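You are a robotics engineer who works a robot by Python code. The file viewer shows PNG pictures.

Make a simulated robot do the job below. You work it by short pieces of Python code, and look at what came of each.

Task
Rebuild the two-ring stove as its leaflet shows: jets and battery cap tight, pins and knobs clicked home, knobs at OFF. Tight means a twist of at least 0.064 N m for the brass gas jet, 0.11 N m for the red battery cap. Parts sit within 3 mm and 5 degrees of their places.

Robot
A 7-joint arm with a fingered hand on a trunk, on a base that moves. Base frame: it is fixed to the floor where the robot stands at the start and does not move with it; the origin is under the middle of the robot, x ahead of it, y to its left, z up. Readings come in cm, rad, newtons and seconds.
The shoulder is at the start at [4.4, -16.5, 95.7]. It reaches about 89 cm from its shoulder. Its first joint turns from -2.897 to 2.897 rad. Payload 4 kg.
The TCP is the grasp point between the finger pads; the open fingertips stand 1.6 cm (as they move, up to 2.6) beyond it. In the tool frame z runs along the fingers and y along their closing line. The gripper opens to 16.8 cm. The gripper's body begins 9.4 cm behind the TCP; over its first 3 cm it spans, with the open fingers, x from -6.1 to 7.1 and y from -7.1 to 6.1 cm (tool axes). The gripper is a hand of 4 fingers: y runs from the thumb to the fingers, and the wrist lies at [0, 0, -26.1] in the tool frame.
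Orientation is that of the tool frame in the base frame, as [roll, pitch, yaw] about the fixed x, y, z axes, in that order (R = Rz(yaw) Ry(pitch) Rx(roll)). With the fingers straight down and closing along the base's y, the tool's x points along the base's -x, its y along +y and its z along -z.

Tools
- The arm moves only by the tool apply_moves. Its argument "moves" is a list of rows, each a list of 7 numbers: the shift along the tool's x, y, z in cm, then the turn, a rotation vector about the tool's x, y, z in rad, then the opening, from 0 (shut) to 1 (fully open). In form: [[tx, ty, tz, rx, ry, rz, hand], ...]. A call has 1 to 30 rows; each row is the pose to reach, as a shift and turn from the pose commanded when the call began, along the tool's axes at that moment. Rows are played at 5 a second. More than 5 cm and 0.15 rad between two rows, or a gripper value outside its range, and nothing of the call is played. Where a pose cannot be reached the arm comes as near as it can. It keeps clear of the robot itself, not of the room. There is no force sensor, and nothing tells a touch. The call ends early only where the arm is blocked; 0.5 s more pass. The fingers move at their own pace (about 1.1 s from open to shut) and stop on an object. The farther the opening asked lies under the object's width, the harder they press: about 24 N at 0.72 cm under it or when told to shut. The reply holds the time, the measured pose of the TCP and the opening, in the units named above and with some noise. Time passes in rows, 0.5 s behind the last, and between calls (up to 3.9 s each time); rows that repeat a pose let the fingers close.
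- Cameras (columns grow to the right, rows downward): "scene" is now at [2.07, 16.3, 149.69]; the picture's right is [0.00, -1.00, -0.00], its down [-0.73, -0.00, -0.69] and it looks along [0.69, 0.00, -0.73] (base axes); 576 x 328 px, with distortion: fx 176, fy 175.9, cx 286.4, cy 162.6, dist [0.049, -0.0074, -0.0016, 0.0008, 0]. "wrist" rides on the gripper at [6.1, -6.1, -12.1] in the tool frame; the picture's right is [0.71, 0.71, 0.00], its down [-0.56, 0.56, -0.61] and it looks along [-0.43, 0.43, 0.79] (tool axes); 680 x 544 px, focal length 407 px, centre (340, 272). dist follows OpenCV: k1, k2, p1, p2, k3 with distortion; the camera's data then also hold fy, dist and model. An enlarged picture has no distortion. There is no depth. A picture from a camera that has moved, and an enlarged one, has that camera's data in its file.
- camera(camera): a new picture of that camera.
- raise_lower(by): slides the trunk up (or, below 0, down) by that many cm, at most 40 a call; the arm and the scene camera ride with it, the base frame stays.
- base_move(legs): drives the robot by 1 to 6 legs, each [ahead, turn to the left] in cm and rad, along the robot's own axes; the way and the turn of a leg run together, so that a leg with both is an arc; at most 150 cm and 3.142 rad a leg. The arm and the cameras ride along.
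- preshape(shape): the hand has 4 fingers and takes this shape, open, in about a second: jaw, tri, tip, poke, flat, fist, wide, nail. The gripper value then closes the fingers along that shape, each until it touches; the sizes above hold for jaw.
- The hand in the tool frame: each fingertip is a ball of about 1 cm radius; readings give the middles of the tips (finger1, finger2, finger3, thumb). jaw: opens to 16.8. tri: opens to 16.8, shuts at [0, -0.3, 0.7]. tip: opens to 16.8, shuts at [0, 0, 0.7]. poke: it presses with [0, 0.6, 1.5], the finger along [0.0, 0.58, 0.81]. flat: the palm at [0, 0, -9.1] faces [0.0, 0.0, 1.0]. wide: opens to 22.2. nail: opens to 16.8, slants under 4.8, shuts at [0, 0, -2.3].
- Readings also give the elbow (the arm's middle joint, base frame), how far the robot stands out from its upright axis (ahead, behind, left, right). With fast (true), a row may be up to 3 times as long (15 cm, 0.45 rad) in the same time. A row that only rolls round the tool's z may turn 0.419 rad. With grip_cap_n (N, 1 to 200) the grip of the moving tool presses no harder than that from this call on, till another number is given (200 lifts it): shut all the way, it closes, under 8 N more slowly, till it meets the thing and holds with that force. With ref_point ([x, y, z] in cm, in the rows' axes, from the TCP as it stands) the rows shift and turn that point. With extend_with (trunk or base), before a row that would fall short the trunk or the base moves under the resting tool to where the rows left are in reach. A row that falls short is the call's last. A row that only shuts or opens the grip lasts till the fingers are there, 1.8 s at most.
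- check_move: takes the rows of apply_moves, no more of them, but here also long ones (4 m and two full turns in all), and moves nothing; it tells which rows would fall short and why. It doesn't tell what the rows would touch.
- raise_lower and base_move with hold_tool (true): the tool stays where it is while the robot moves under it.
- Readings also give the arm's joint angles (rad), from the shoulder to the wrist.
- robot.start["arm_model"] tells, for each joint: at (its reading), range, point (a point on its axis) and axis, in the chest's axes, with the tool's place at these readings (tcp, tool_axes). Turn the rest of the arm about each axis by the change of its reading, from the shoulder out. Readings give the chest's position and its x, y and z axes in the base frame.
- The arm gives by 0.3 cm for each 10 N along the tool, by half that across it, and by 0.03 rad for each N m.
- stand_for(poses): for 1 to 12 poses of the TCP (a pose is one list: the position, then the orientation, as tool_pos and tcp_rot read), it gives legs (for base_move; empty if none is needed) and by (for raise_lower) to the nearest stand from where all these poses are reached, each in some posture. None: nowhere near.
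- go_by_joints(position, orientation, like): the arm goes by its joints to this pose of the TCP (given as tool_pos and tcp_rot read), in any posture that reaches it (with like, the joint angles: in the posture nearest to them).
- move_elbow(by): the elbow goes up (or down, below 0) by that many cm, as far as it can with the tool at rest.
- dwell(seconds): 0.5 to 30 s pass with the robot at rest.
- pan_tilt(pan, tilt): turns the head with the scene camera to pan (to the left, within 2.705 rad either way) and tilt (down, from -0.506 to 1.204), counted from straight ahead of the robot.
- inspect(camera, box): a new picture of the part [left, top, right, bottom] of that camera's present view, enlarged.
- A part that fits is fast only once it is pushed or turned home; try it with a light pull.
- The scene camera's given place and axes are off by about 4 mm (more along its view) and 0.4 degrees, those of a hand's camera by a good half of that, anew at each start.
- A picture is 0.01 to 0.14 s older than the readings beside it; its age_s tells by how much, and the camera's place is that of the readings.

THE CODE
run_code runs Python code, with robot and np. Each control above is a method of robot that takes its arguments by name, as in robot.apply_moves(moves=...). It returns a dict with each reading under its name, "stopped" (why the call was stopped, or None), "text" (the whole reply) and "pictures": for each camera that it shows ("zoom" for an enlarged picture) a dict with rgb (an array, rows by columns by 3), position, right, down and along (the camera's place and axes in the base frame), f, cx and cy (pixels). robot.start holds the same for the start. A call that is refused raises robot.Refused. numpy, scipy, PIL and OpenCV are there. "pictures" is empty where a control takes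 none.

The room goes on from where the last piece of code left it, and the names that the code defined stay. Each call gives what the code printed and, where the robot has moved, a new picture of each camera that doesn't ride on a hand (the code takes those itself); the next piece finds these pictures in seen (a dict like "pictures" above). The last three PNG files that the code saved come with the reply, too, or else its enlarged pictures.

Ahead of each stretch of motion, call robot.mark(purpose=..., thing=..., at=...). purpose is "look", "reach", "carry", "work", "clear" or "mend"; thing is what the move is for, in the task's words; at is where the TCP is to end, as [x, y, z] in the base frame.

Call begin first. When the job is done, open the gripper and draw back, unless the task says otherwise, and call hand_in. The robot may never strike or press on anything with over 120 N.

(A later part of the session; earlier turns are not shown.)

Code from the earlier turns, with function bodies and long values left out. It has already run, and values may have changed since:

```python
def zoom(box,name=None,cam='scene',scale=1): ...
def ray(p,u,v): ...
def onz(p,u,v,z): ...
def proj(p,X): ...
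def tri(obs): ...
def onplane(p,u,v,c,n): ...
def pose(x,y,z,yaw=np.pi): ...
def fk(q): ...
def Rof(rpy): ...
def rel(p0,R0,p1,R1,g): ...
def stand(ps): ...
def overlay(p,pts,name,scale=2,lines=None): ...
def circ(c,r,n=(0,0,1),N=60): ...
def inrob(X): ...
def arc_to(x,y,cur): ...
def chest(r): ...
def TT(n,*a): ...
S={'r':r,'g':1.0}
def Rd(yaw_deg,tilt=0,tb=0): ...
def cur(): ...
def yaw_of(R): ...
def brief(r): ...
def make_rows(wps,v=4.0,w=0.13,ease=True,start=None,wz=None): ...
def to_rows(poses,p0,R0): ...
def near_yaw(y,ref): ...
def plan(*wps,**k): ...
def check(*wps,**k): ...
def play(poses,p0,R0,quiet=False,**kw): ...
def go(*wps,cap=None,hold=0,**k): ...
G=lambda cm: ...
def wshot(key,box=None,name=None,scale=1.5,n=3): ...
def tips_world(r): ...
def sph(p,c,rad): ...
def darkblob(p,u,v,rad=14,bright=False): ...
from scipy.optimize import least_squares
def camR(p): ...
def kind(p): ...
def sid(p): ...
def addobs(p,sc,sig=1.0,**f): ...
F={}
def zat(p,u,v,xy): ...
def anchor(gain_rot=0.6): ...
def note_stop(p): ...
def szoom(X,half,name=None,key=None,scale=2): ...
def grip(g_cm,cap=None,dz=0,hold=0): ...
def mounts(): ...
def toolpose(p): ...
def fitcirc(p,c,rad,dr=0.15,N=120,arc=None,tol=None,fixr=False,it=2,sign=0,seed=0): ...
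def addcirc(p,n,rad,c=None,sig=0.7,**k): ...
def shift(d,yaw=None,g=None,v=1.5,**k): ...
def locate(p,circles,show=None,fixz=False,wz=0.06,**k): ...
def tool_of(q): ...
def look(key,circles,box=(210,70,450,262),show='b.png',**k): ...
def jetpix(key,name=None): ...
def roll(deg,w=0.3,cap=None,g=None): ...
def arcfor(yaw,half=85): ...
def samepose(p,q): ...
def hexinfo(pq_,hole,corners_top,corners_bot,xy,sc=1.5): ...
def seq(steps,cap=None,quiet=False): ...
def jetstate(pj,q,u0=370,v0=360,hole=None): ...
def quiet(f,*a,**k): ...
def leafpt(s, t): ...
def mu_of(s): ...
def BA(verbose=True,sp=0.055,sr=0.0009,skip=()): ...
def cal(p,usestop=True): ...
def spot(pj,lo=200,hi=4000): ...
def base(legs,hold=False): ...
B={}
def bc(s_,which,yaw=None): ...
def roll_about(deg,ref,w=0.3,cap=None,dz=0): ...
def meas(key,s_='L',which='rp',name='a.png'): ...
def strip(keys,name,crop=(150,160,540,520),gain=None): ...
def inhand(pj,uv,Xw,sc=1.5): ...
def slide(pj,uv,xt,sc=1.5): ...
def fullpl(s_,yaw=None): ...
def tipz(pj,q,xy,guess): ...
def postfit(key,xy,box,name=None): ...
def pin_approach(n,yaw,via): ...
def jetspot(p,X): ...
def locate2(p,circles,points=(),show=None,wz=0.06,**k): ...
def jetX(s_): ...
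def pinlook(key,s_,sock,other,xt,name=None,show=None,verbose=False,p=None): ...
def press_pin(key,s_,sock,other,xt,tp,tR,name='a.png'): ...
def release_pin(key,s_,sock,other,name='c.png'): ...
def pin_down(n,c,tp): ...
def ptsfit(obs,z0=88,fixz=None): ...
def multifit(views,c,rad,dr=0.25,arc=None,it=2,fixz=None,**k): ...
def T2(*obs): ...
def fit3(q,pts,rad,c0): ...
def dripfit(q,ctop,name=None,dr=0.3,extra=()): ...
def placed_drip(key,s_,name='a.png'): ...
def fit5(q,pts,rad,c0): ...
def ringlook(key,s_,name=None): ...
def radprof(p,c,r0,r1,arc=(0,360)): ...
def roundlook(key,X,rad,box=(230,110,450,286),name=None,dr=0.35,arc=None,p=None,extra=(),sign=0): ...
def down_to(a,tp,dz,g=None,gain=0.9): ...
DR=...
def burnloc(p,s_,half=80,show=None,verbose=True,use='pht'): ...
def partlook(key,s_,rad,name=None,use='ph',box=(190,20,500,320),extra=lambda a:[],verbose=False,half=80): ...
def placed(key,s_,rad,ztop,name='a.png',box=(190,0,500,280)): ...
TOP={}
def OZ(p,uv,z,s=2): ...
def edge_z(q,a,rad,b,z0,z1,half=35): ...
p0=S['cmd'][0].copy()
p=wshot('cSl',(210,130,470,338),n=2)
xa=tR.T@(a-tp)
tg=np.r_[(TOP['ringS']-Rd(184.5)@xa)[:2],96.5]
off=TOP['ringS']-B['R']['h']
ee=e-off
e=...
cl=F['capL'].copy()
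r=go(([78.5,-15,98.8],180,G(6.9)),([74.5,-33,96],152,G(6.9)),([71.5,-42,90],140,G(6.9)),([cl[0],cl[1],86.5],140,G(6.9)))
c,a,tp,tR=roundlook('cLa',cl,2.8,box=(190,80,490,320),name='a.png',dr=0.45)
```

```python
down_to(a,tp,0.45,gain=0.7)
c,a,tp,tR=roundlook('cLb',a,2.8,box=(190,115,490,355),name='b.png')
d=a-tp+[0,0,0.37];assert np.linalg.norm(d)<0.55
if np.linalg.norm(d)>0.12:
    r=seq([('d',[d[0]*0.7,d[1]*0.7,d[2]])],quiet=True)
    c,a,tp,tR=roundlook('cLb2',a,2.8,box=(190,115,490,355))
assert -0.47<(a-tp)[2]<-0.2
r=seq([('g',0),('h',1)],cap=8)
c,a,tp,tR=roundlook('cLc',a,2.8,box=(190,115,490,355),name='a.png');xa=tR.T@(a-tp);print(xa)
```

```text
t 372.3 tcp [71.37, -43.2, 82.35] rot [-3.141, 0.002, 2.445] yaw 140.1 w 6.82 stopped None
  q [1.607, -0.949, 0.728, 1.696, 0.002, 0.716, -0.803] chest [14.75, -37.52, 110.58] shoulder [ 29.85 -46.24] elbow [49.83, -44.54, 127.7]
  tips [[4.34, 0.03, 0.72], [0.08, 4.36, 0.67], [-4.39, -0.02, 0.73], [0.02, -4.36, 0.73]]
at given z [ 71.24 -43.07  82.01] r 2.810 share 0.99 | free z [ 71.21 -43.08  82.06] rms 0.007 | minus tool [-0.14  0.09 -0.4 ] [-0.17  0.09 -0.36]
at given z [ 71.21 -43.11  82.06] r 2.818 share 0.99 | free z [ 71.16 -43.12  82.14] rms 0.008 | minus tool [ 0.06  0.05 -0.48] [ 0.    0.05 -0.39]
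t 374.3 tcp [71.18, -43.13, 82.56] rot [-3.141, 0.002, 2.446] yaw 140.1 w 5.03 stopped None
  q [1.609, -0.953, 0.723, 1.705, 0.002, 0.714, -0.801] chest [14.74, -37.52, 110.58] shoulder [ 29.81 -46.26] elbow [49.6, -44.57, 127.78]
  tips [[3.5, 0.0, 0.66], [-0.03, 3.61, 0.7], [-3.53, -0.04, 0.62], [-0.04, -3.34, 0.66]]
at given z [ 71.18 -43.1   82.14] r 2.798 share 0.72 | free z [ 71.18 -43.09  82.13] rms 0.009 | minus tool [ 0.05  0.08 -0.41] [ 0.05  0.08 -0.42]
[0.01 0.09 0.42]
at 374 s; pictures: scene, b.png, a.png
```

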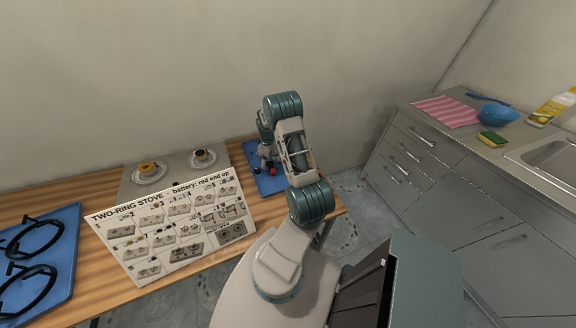

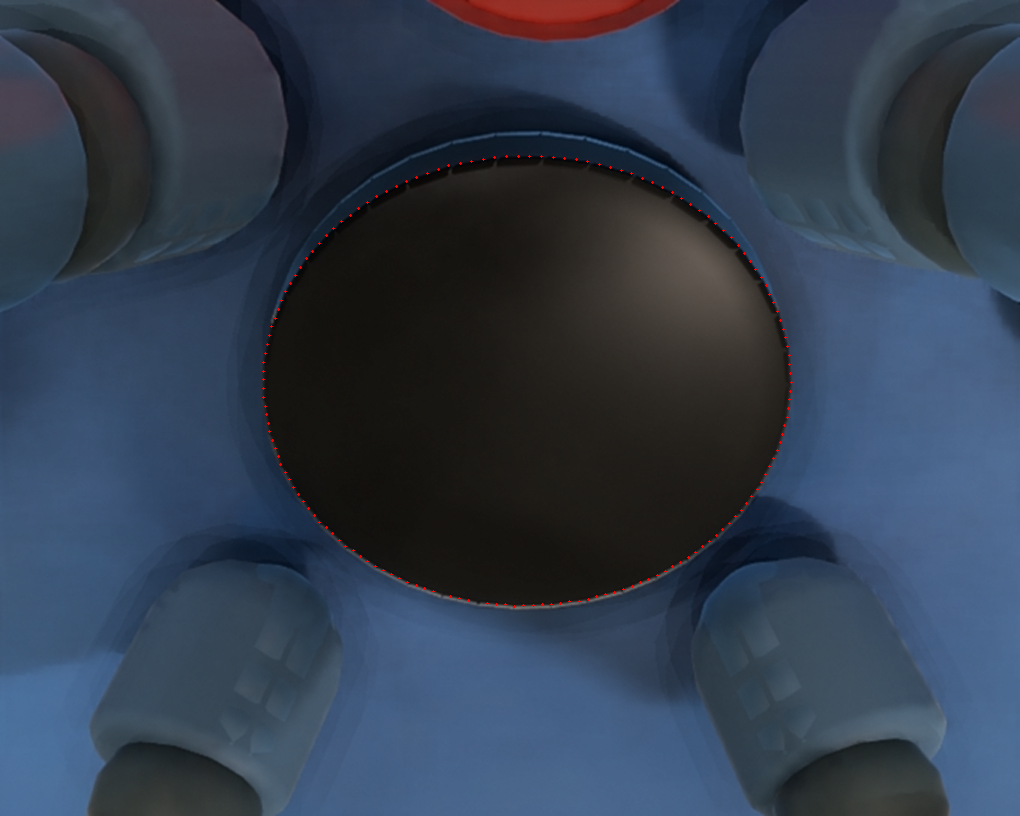

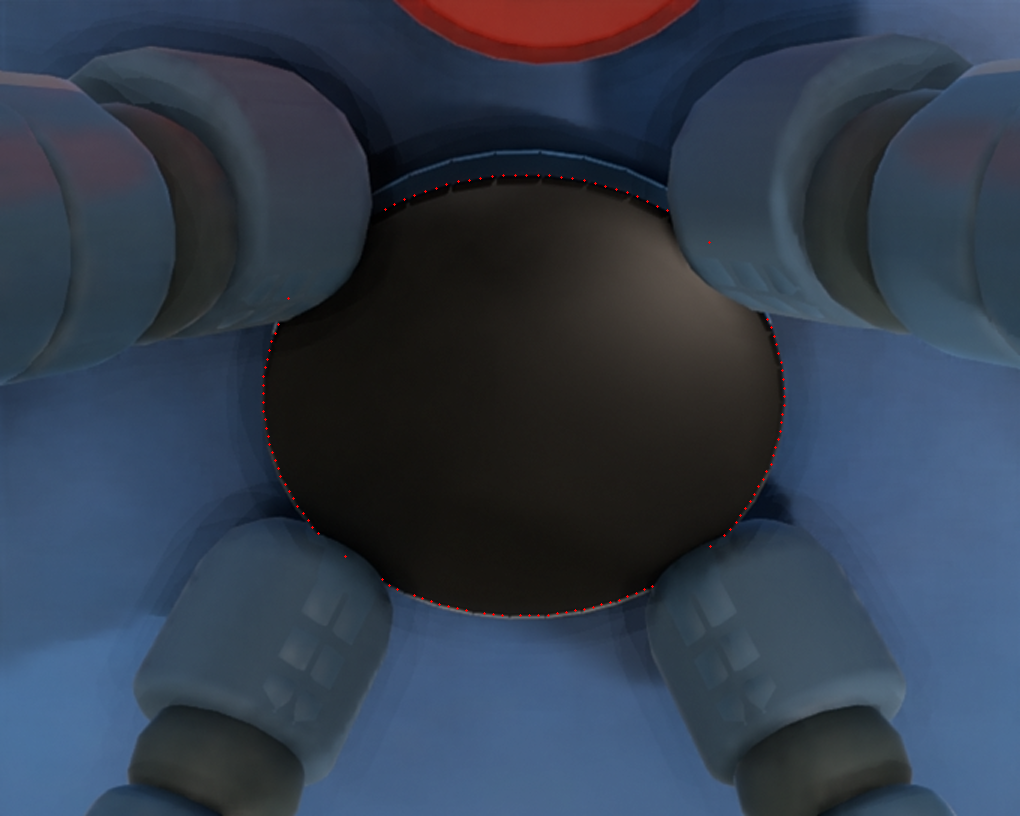

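```python
robot.mark(purpose='carry',thing='burner cap',at=[77.2,12.13,94.6])
p0=S['cmd'][0].copy()
r=go((p0+[0,0,1.6],140,0),v=1.0,cap=8)
p=wshot('cLl',(190,115,490,355),n=2);note_stop(p);tp,tR=tool_of(cal(p))
c,a,tp,tR=roundlook('cLl',tp+tR@xa,2.8,p=p,name='b.png');xa=tR.T@(a-tp);print(xa)
assert xa[2]<0.52 and r['grip_width']>4.6
r=go((p0+[0.4,0.3,6],142,0),([75,-37,95.5],160,0),([78.8,-28.3,98.6],180,0),v=3.6,cap=8)
r=base([[0,np.radians(89)-chest(S['r'])[2]]],hold=True)
p=wshot('cLm',(190,115,490,355),n=2);note_stop(p);tp,tR=tool_of(cal(p))
c,a,tp,tR=roundlook('cLm',tp+tR@xa,2.8,p=p,name='a.png');print(tR.T@(a-tp))
```

```text
t 375.4 tcp [71.24, -42.93, 83.95] rot [-3.141, 0.002, 2.444] yaw 140.0 w 5.03 stopped None
  q [1.606, -0.949, 0.684, 1.709, 0.002, 0.749, -0.799] chest [14.75, -37.52, 110.58] shoulder [ 29.86 -46.23] elbow [48.77, -44.83, 128.45]
  tips [[3.5, 0.0, 0.66], [-0.03, 3.61, 0.7], [-3.53, -0.04, 0.62], [-0.04, -3.34, 0.66]]
at given z [ 71.29 -42.94  83.61] r 2.802 share 0.77 | free z [ 71.29 -42.94  83.62] rms 0.009 | minus tool [ 0.05  0.08 -0.42] [ 0.04  0.08 -0.41]
[0.02 0.09 0.41]
t 377.5 tcp [78.7, -28.02, 98.44] rot [-3.138, -0.002, -3.141] yaw 180.0 w 5.03 stopped None
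  q [1.269, -0.836, 0.665, 1.187, 0.007, 1.293, -1.279] chest [14.75, -37.51, 110.56] shoulder [ 33.47 -41.98] elbow [51.7, -36.59, 128.81]
  tips [[3.5, 0.0, 0.66], [-0.03, 3.61, 0.7], [-3.53, -0.04, 0.62], [-0.04, -3.34, 0.66]]
t 384.8 tcp [78.67, -27.2, 98.32] rot [3.141, -0.006, -3.125] yaw 181.0 w 5.03 stopped None
  q [1.787, -0.382, 0.712, 1.105, -0.002, 1.328, -1.422] chest [14.76, -37.51, 110.57] shoulder [ 30.97 -35.12] elbow [50.5, -31.78, 128.25]
  tips [[3.5, 0.0, 0.66], [-0.03, 3.61, 0.7], [-3.53, -0.04, 0.62], [-0.04, -3.24, 0.69]]
  base [14.76, -37.51, 1.568] heading 89.8
at given z [ 78.61 -27.15  97.96] r 2.791 share 0.78 | free z [ 78.63 -27.13  97.92] rms 0.008 | minus tool [-0.03  0.08 -0.41] [-0.01  0.1  -0.45]
[0.01 0.1  0.45]
at 385 s; pictures: scene, b.png, a.png
```

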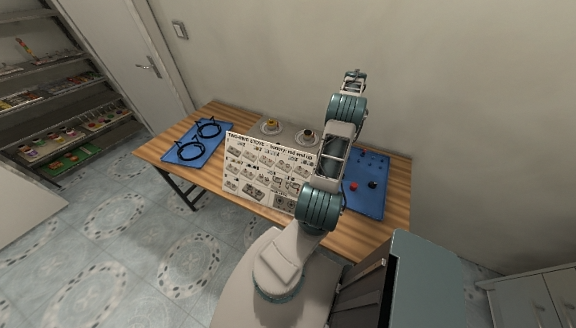

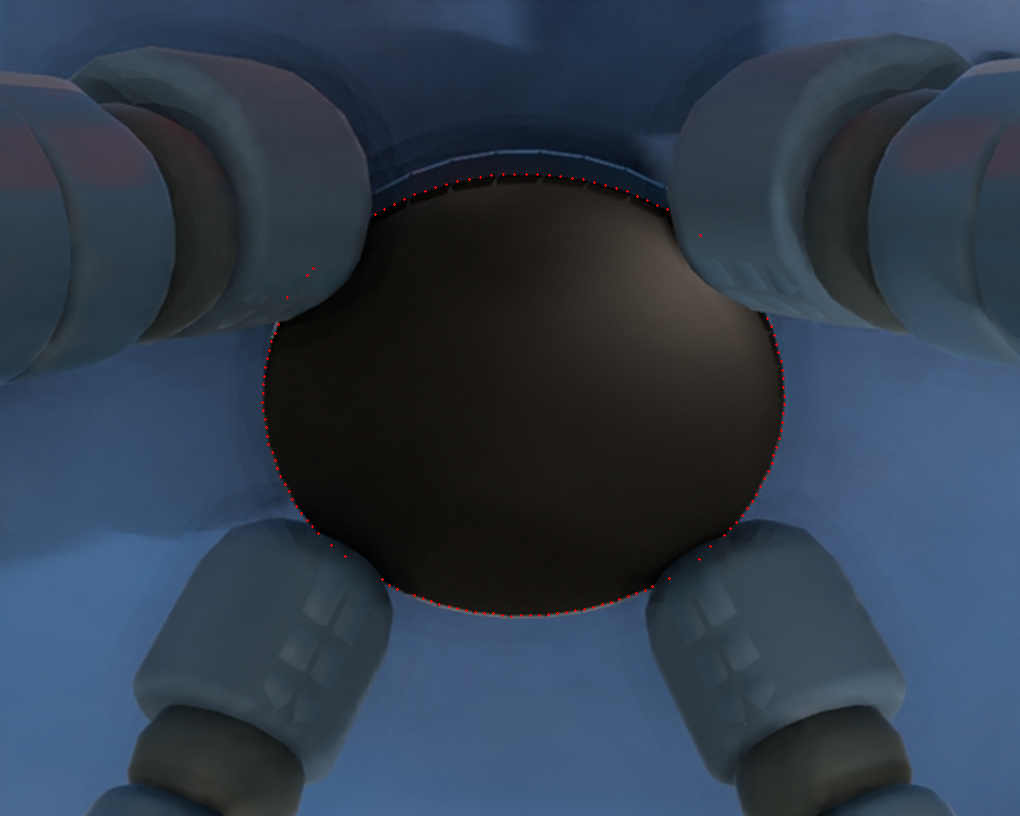

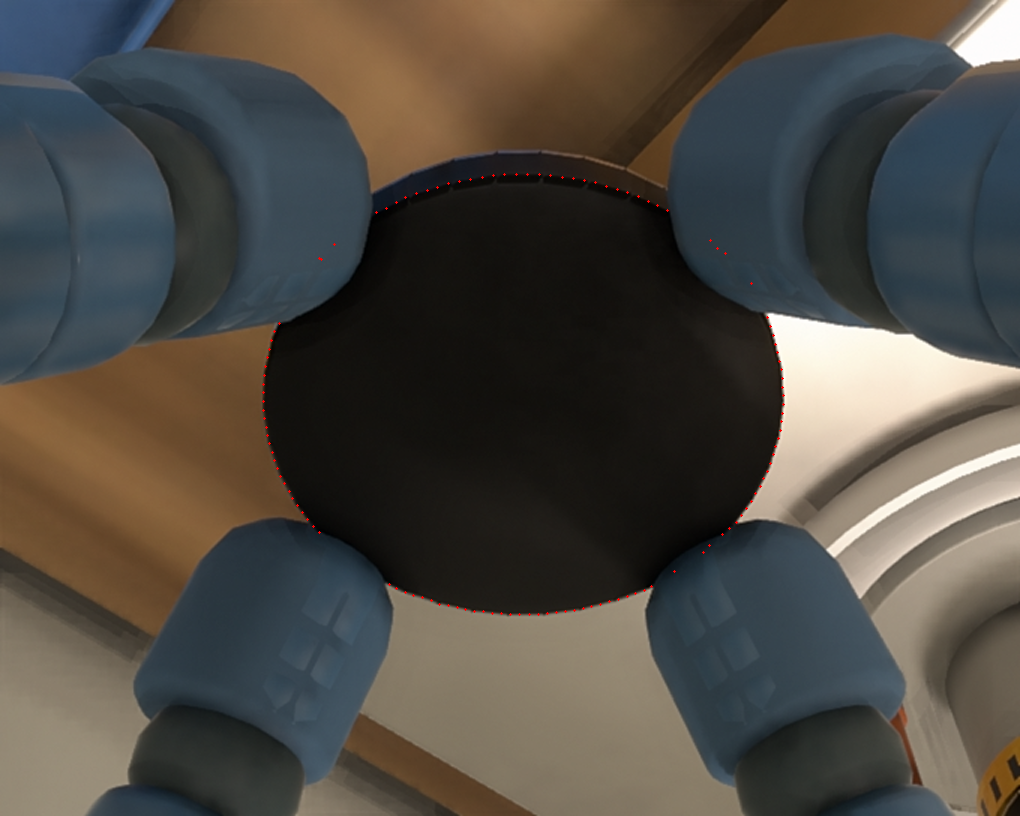

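```python
l=arc_to(13.9,-2.6,chest(S['r']));print(l,np.degrees(chest(S['r'])[2]+l[1]))
r=base([l])
xa=np.array([0.015,0.09,0.42])
tg=np.r_[(TOP['ringL']-Rd(184.5)@xa)[:2],96.3]
r=go((tg+[0,0,1.2],184.5,0),(tg,184.5,0),v=1.6,cap=8)
e,q=partlook('cLd','L',2.8,'a.png',use='pht',half=66,box=(180,0,510,330),extra=lambda a:[circ(a-[0,0,0.55],2.8),circ(TOP['ringL'],2.95)])
```

```text
[34.925067059990795, 0.055459567266568754] 92.99998279046864
t 387.1 tcp [77.3, 9.43, 98.34] rot [3.141, -0.006, -3.075] yaw 183.8 w 5.03 stopped None
  q [1.787, -0.382, 0.712, 1.107, 0.002, 1.328, -1.424] chest [13.9, -4.09, 110.53] shoulder [29.97 -0.88] elbow [49.32, 3.3, 127.83]
  tips [[3.5, 0.0, 0.66], [-0.02, 3.61, 0.58], [-3.53, -0.04, 0.62], [-0.04, -3.24, 0.69]]
  base [13.9, -4.09, 1.618] heading 92.7
t 388.9 tcp [77.28, 12.12, 96.21] rot [3.139, 0.001, -3.068] yaw 184.2 w 5.03 stopped None
  q [1.754, -0.393, 0.74, 1.136, -0.012, 1.262, -1.379] chest [13.91, -4.06, 110.53] shoulder [30.06 -0.33] elbow [49.83, 4.66, 127.56]
  tips [[3.5, 0.0, 0.66], [-0.02, 3.61, 0.58], [-3.53, -0.04, 0.62], [-0.04, -3.24, 0.69]]
top-boss [0.22 0.06 5.44] in hand [0.   0.09 0.45] tilt [-0.1 -0.3] share 0.84 rms 0.010 act-cmd [0.13 0.08 0.01]
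at 389 s; pictures: scene, a.png
```

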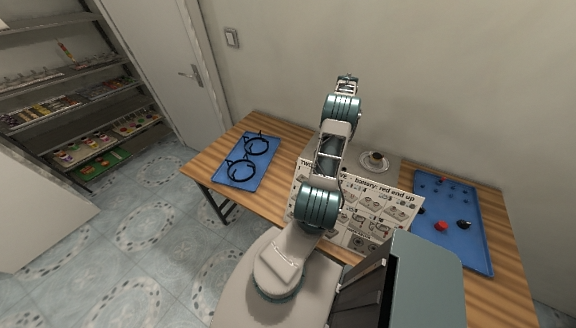

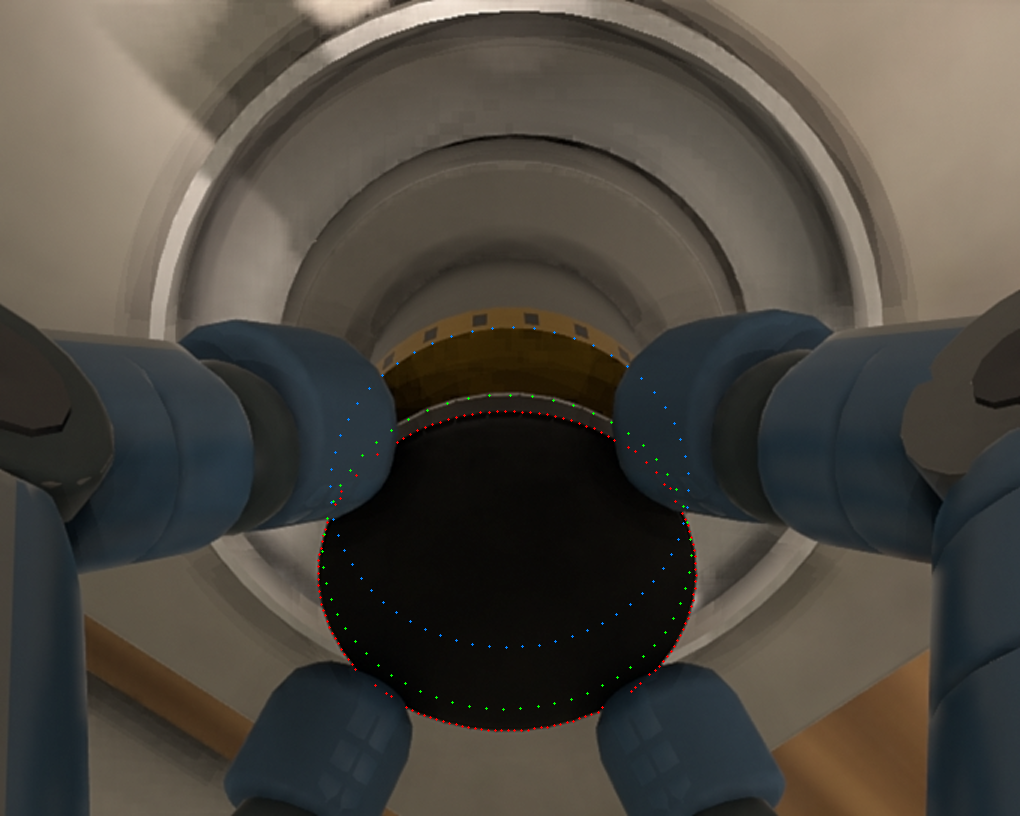

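```python
off=TOP['ringL']-B['L']['h'];off[:2]*=0.6;ee=e-off
r=seq([('d',[-ee[0]*0.8,-ee[1]*0.8,-0.3],0.8),('d',[0,0,1.5-ee[2]+0.3],0.7)],cap=8,quiet=True)
e,q=partlook('cLe','L',2.8,'b.png',use='pht',half=65,box=(180,0,510,330));ee=e-off;print('to ring',ee)
if np.hypot(*ee[:2])<0.17:
    r=seq([('d',[-ee[0]*0.6,-ee[1]*0.6,-0.25],0.4),('d',[0,0,0.64-ee[2]+0.25-0.03],0.3)],cap=8)
    e,q=partlook('cLf','L',2.8,'a.png',use='pht',half=63,box=(180,0,510,330),extra=lambda a:[circ(a-[0,0,0.6],2.8),circ(TOP['ringL'],2.95)]);print('to ring',e-off)
```

```text
top-boss [ 0.04 -0.05  4.72] in hand [0.   0.09 0.45] tilt [-0.  -0.3] share 0.84 rms 0.010 act-cmd [0.1  0.02 0.09]
to ring [-0.   -0.04  1.58]
t 390.5 tcp [77.24, 12.11, 94.56] rot [3.139, 0.001, -3.068] yaw 184.2 w 4.94 stopped None
  q [1.761, -0.4, 0.75, 1.175, -0.009, 1.213, -1.379] chest [13.89, -4.07, 110.53] shoulder [30.03 -0.45] elbow [49.77, 4.65, 127.38]
  tips [[3.5, 0.0, 0.66], [0.02, 3.58, 0.68], [-3.53, -0.04, 0.62], [0.03, -3.39, 0.73]]
top-boss [0.05 0.04 3.81] in hand [0.   0.09 0.45] tilt [-0.2 -0.1] share 0.80 rms 0.011 act-cmd [0.09 0.09 0.14]
to ring [0.   0.05 0.66]
at 391 s; pictures: scene, b.png, a.png
```

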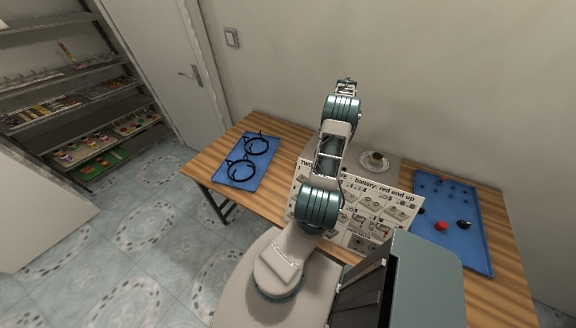

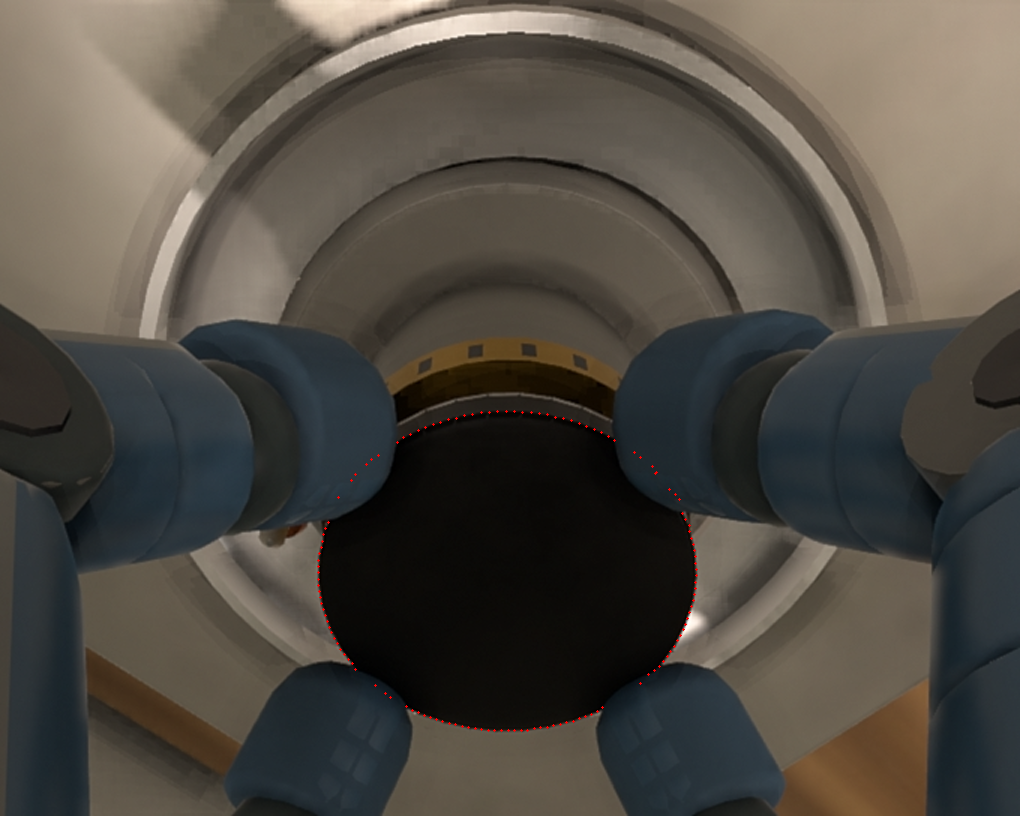

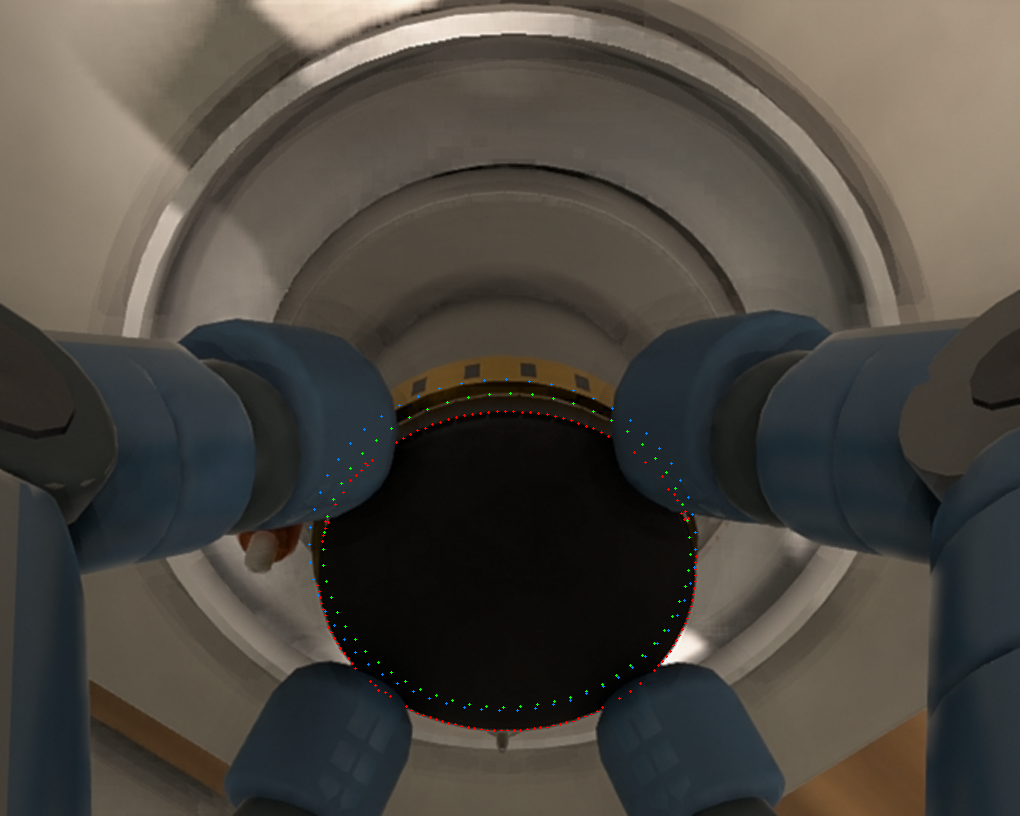

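```python
robot.mark(purpose='clear',thing='burner cap',at=[77.2,12.1,98.4])
r=seq([('g',8.2),('d',[0,0,3.9],1.5)],cap=8,quiet=True)
TOP['capL']=placed('cLp','L',2.8,94.2,box=(180,0,510,300),name='c.png')
p1=szoom([42.9,46.8,84.5],26,'a.png','s1_S',scale=2)
p2=szoom([62.2,52.2,84.5],23,'b.png','s2_S',scale=2)
```

```text
placed: top [77.21 12.21 94.18] off [0.08 0.06 3.76] tilt [-0.2 -0.1] share 0.96 rms 0.006
at 393 s; pictures: scene, c.png, a.png, b.png
```

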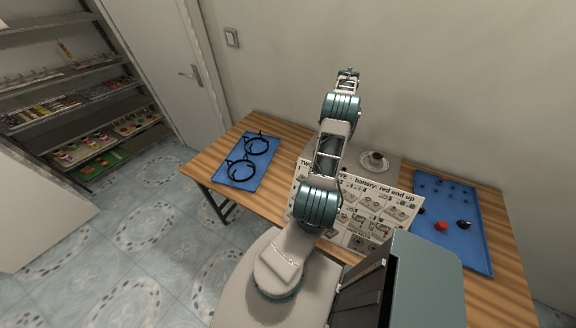

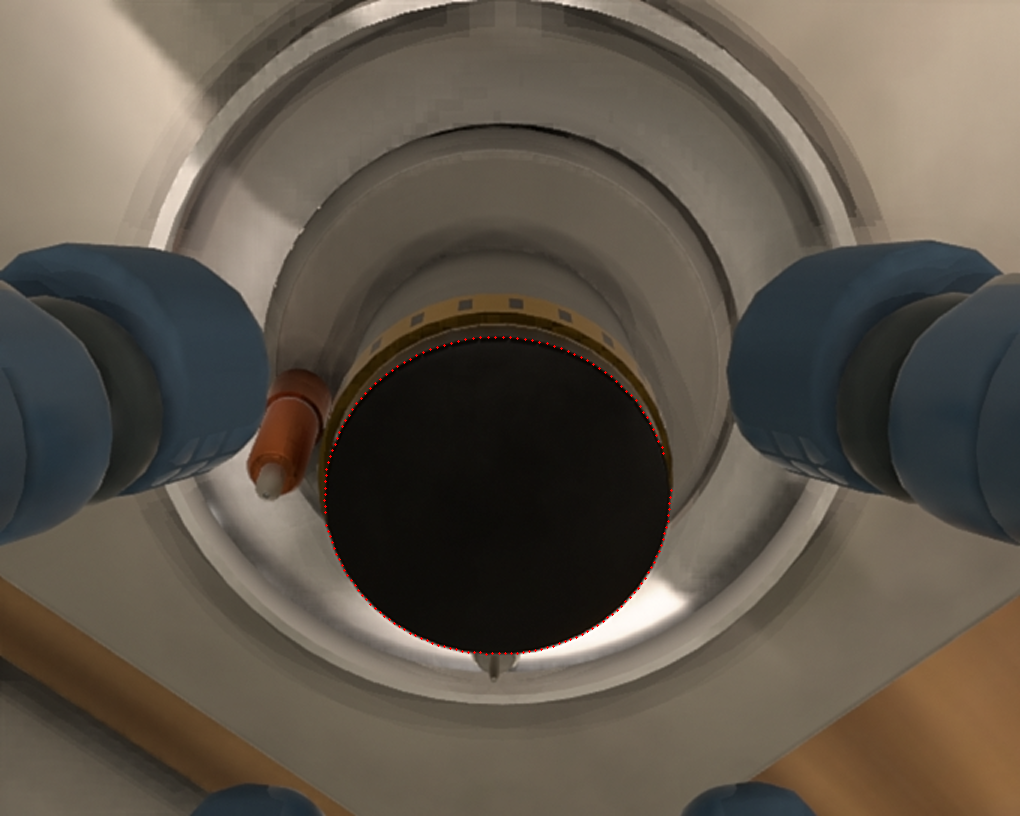

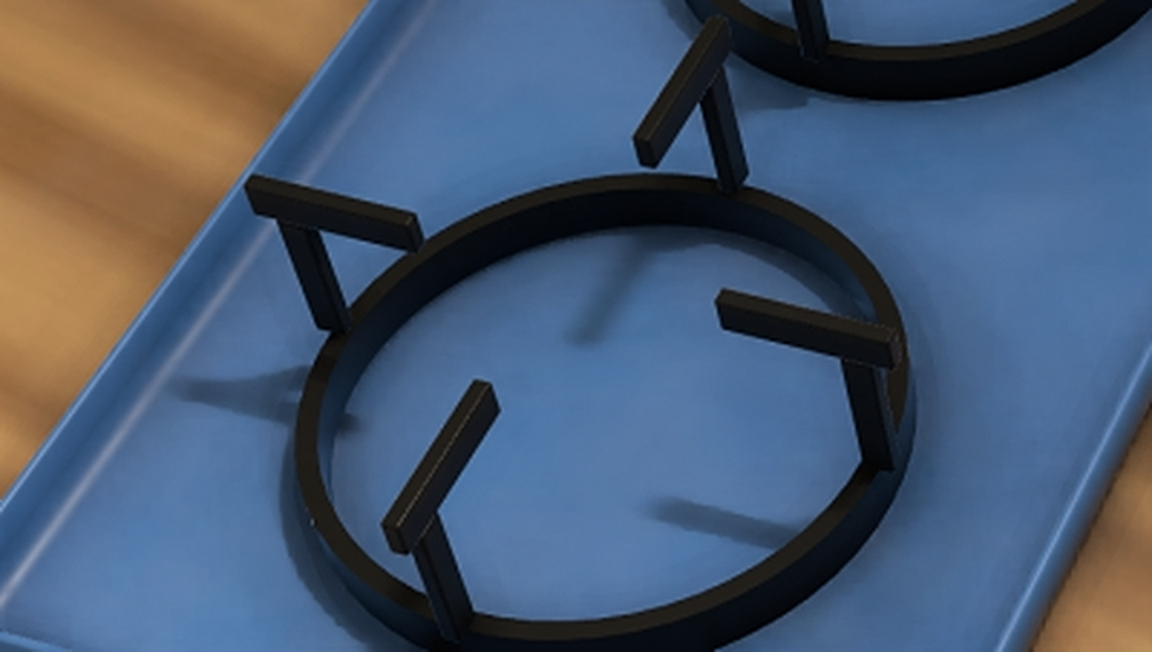

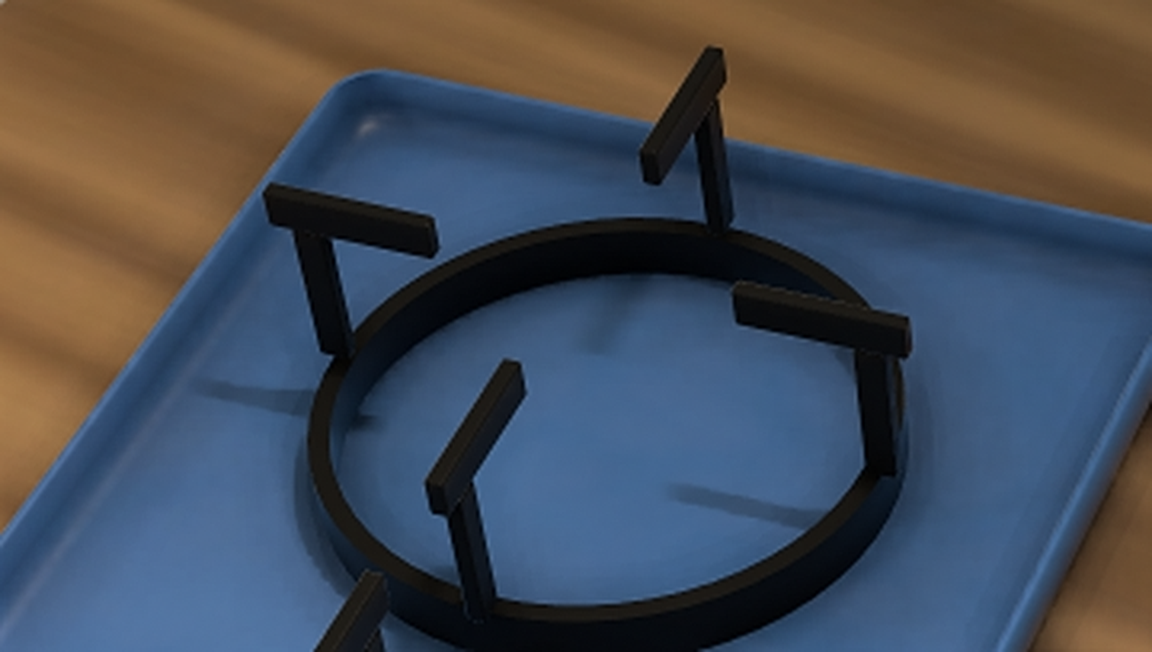

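```python
sp={'far':np.array([62.15,52.2,82.4]),'near':np.array([42.88,46.78,82.4])}
robot.mark(purpose='reach',thing='pan support',at=[62.15,52.2,82.6])
r=go(([76,17,99],180,G(10)),([70,36,98],163,G(16)),([63,50.3,94.5],151,G(16.8)),([62.15,52.15,89.5],150.5,G(16.8)))
p=wshot('s2a',None,n=3);note_stop(p);q=cal(p)
ci,ri,sh,pts=fitcirc(q,sp['far'],7.0,dr=0.35,arc=(110,280));print(ci,ri,sh)
co,ro,sh2,pts2=fitcirc(q,sp['far'],7.5,dr=0.3,arc=(-70,100));print(co,ro,sh2)
print(tool_of(q)[0]);overlay(q,[pts,pts2],'a.png',1.5)
```

```text
t 395.7 tcp [62.18, 52.19, 89.64] rot [-3.136, 0.003, 2.63] yaw 150.7 w 16.65 stopped None
  q [1.04, -0.298, 1.129, 0.661, 0.014, 1.356, -0.195] chest [13.86, -4.08, 110.54] shoulder [27.48 10.98] elbow [43.94, 30.45, 118.52]
  tips [[9.36, 0.0, 0.58], [0.07, 9.27, 0.63], [-9.34, -0.05, 0.63], [-0.05, -9.27, 0.58]]
[62.12 52.15 82.4 ] 6.958451872147605 0.7833333333333333
[62.14 52.13 82.4 ] 7.490403693280969 0.9416666666666667
[62.12 52.24 89.71]
at 396 s; pictures: scene, a.png
```

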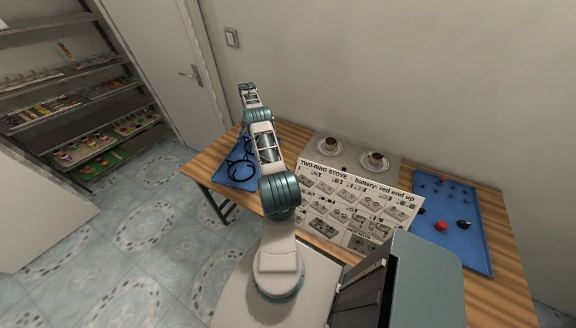

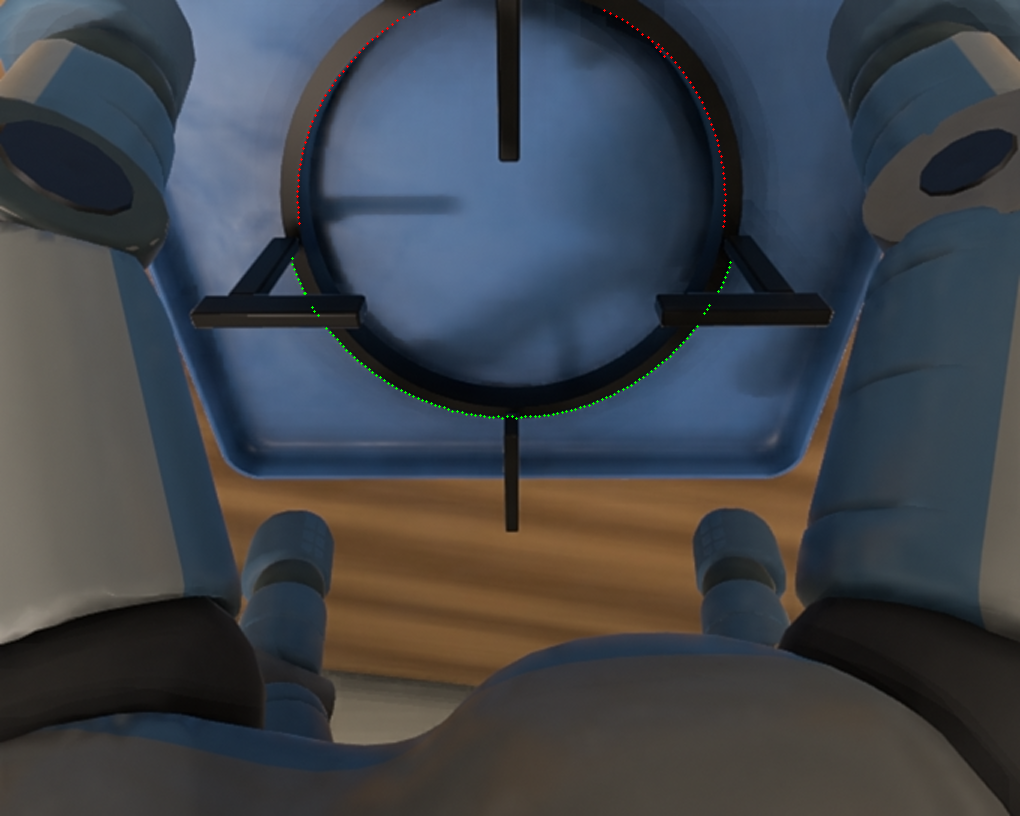

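```python
tp,tR=tool_of(q);a=np.r_[(ci+co)[:2]/2,82.4]
down_to(a,tp,0.4,gain=0.7)
p=wshot('s2b',None,n=3);note_stop(p);q=cal(p);tp,tR=tool_of(q)
ci,ri,sh,pts=fitcirc(q,a,6.98,dr=0.25,arc=(110,280));print(ci,ri,sh)
co,ro,sh2,pts2=fitcirc(q,a,7.5,dr=0.25,arc=(-70,100));print(co,ro,sh2)
print(tp);overlay(q,[pts,pts2],'a.png',1.5)
```

```text
t 397.3 tcp [62.22, 52.22, 82.48] rot [-3.136, 0.003, 2.63] yaw 150.7 w 16.65 stopped None
  q [1.037, -0.29, 1.243, 0.7, 0.007, 1.204, -0.195] chest [13.87, -4.07, 110.54] shoulder [27.46 11.03] elbow [44.29, 31.04, 115.89]
  tips [[9.36, 0.0, 0.58], [0.07, 9.27, 0.63], [-9.34, -0.05, 0.63], [-0.05, -9.27, 0.58]]
[62.05 52.16 82.4 ] 6.947587152135199 0.9833333333333333
[62.08 52.15 82.4 ] 7.4890515150668175 0.95
[62.26 52.16 82.53]
at 397 s; pictures: scene, a.png
```

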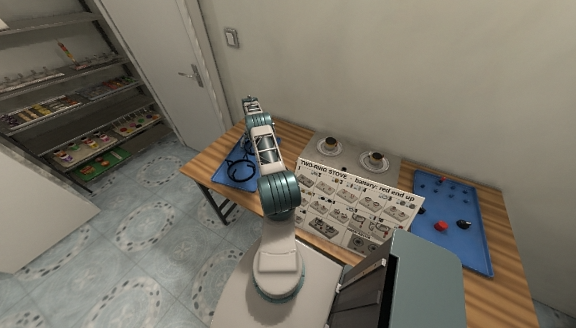

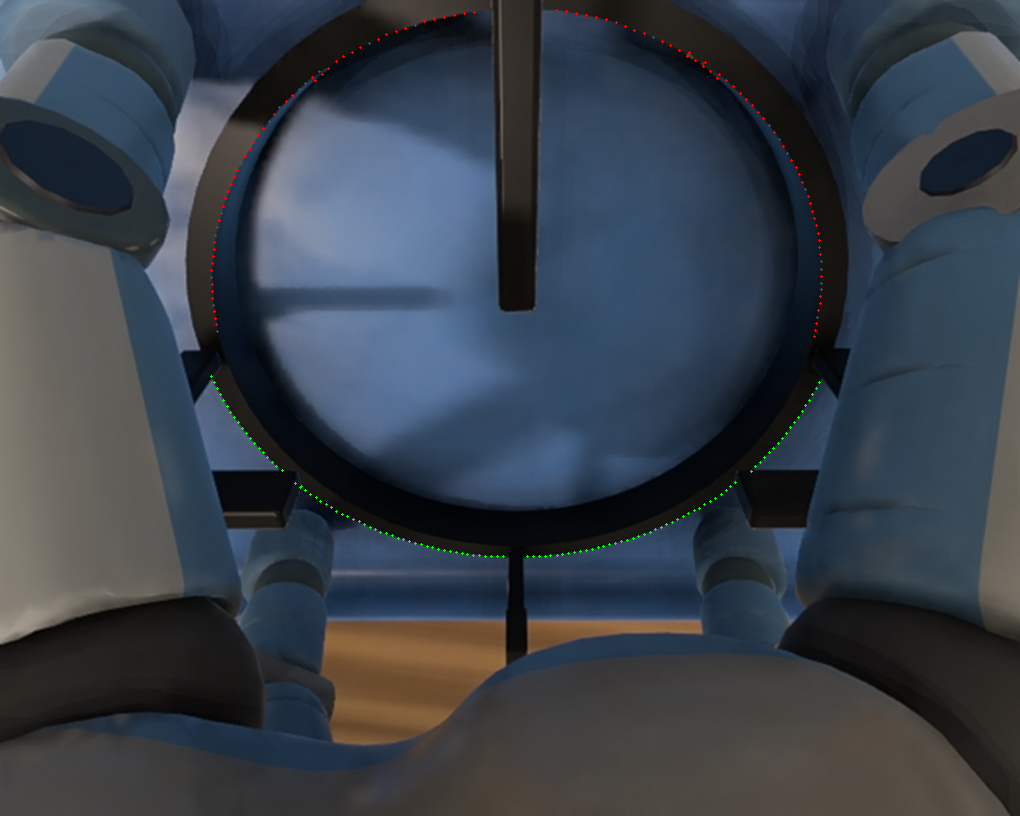

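```python
print('inner wall',edge_z(q,np.r_[ci[:2],82.38],6.95,15,0.3,2.2,half=50))
r=seq([('d',[-0.14,0,0.15]),('g',0),('h',1)],cap=20)
def supfit(q,c0,name=None,dr=0.3,extra=(),yaw=None):
    b=(S['yaw'] if yaw is None else yaw)+45;c0=np.array(c0,float)
    ci,ri,sh,p1=fitcirc(q,c0,6.95,dr=dr,arc=(b-85,b+85),fixr=True);co,ro,sh2,p2=fitcirc(q,ci,7.49,dr=0.2,arc=(b+95,b+265),fixr=True)
    o=q['position'];Dv=np.vstack([p1,p2])-o;rad=np.r_[np.full(len(p1),6.95),np.full(len(p2),7.49)]
    def res(x):
        n=np.array([x[3],x[4],1.0]);n/=np.linalg.norm(n);X=o+Dv*(((x[:3]-o)@n)/(Dv@n))[:,None];return np.linalg.norm(X-x[:3],axis=1)-rad
    s=least_squares(res,np.r_[ci,0,0],loss='soft_l1',f_scale=0.02);tp,tR=tool_of(q)
    s3=least_squares(lambda x:res(np.r_[x,0,0]),ci,loss='soft_l1',f_scale=0.02);a=s3.x
    print('support',a.round(2),'in hand',(tR.T@(a-tp)).round(2),'tilt',np.degrees(s.x[3:]).round(1),'share %.2f %.2f rms %.3f'%(sh,sh2,np.sqrt(np.mean(s3.fun**2))))
    if name: overlay(q,[p1,p2]+list(extra),name,1.5)
    return a,tp,tR
p=wshot('s2c',None,n=3);note_stop(p);q=cal(p);a,tp,tR=supfit(q,np.r_[ci[:2],82.38],'a.png',dr=0.4);xa=tR.T@(a-tp)
```

```text
inner wall [(1.42, 6.64), (1.68, 2.4)]
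t 398.8 tcp [62.15, 52.09, 82.66] rot [-3.137, 0.003, 2.63] yaw 150.7 w 14.38 stopped None
  q [1.047, -0.305, 1.227, 0.726, 0.009, 1.192, -0.192] chest [13.86, -4.08, 110.54] shoulder [27.54 10.88] elbow [44.09, 30.88, 116.14]
  tips [[8.22, 0.02, 0.72], [0.0, 8.24, 0.68], [-8.01, -0.01, 0.61], [0.07, -7.99, 0.73]]
support [62.12 52.17 82.53] in hand [0.09 0.09 0.2 ] tilt [-0.2  0.1] share 1.03 0.88 rms 0.016
at 399 s; pictures: scene, a.png
```

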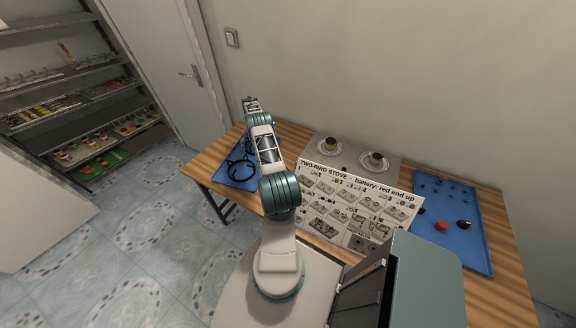

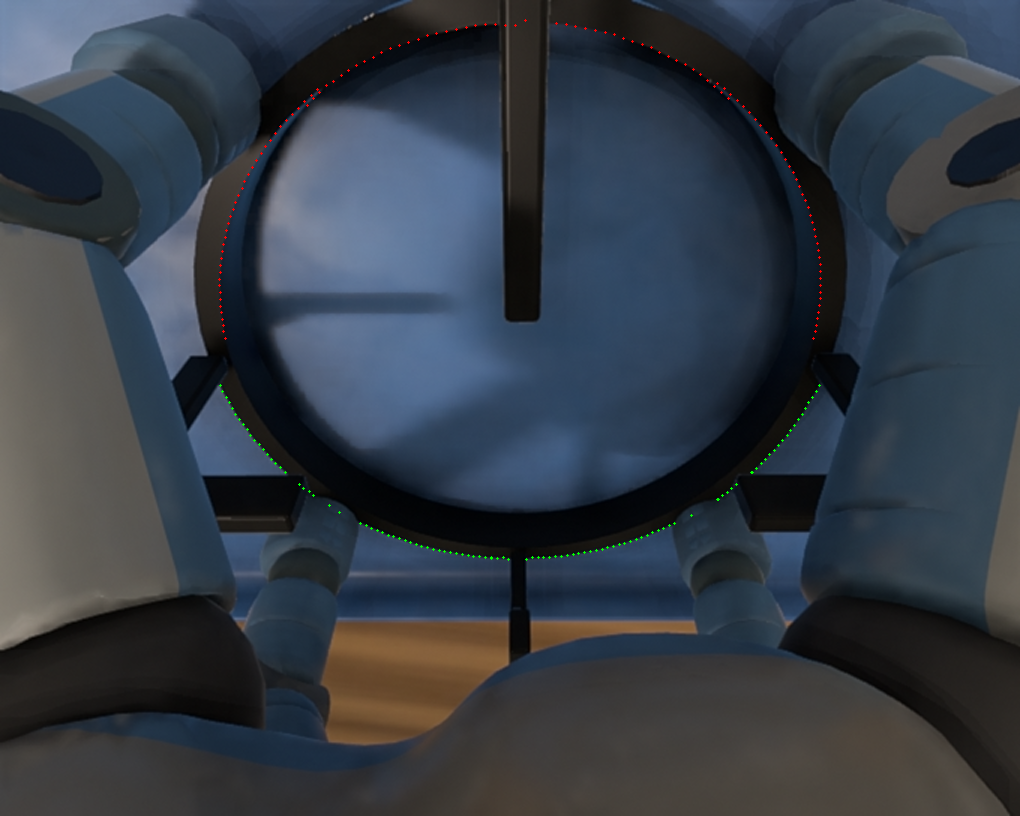

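```python
robot.mark(purpose='carry',thing='pan support',at=[78.87,-10.76,90.55])
p0=S['cmd'][0].copy()
r=go((p0+[-0.1,-0.1,2.0],150.5,0),v=1.0,cap=20)
p=wshot('s2d',None,n=2);note_stop(p);q=cal(p);tp,tR=tool_of(q);a,tp,tR=supfit(q,tp+tR@xa,'b.png');xa=tR.T@(a-tp)
assert xa[2]<0.45
tg=np.r_[(np.array([78.86,-10.76,0])-Rd(139.4)@xa)[:2],93.0]
r=go((p0+[-0.5,-1.5,7],150.5,0),([65,39,98],147,0),([73,22,99.5],143,0),([77.5,2,99.5],140,0),(tg+[0,1.0,5],139.4,0),(tg+[0,0,2.2],139.4,0),(tg,139.4,0),v=3.5,cap=20)
p=wshot('s2e',None,n=3);note_stop(p);q=cal(p);tp,tR=tool_of(q)
a,tp,tR=supfit(q,tp+tR@xa,'a.png',extra=[circ(DR['R'][1],6.82,N=90),circ(DR['R'][0],4.71),circ(TOP['capS'],2.2)])
```

```text
t 399.9 tcp [61.94, 52.18, 84.65] rot [-3.137, 0.003, 2.63] yaw 150.7 w 14.35 stopped None
  q [1.054, -0.316, 1.171, 0.757, 0.007, 1.215, -0.187] chest [13.89, -4.04, 110.53] shoulder [27.63 10.82] elbow [43.93, 30.86, 117.36]
  tips [[8.22, 0.02, 0.72], [-0.03, 8.29, 0.68], [-8.01, -0.01, 0.61], [0.07, -7.99, 0.73]]
support [61.84 52.27 84.47] in hand [0.11 0.1  0.22] tilt [-0.2  0.1] share 0.98 0.89 rms 0.014
t 405.0 tcp [78.76, -10.79, 92.89] rot [-3.141, -0.002, 2.433] yaw 139.4 w 14.34 stopped None
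  q [1.972, -0.218, 0.836, 1.084, 0.002, 1.222, -1.004] chest [13.91, -4.09, 110.54] shoulder [29.18 -3.85] elbow [51.03, -6.83, 125.63]
  tips [[8.22, 0.02, 0.72], [-0.03, 8.29, 0.68], [-8.01, -0.01, 0.61], [0.01, -7.89, 0.73]]
support [ 78.71 -10.59  92.68] in hand [0.12 0.14 0.22] tilt [ 0.  -0.2] share 0.98 0.89 rms 0.015
at 405 s; pictures: scene, b.png, a.png
```

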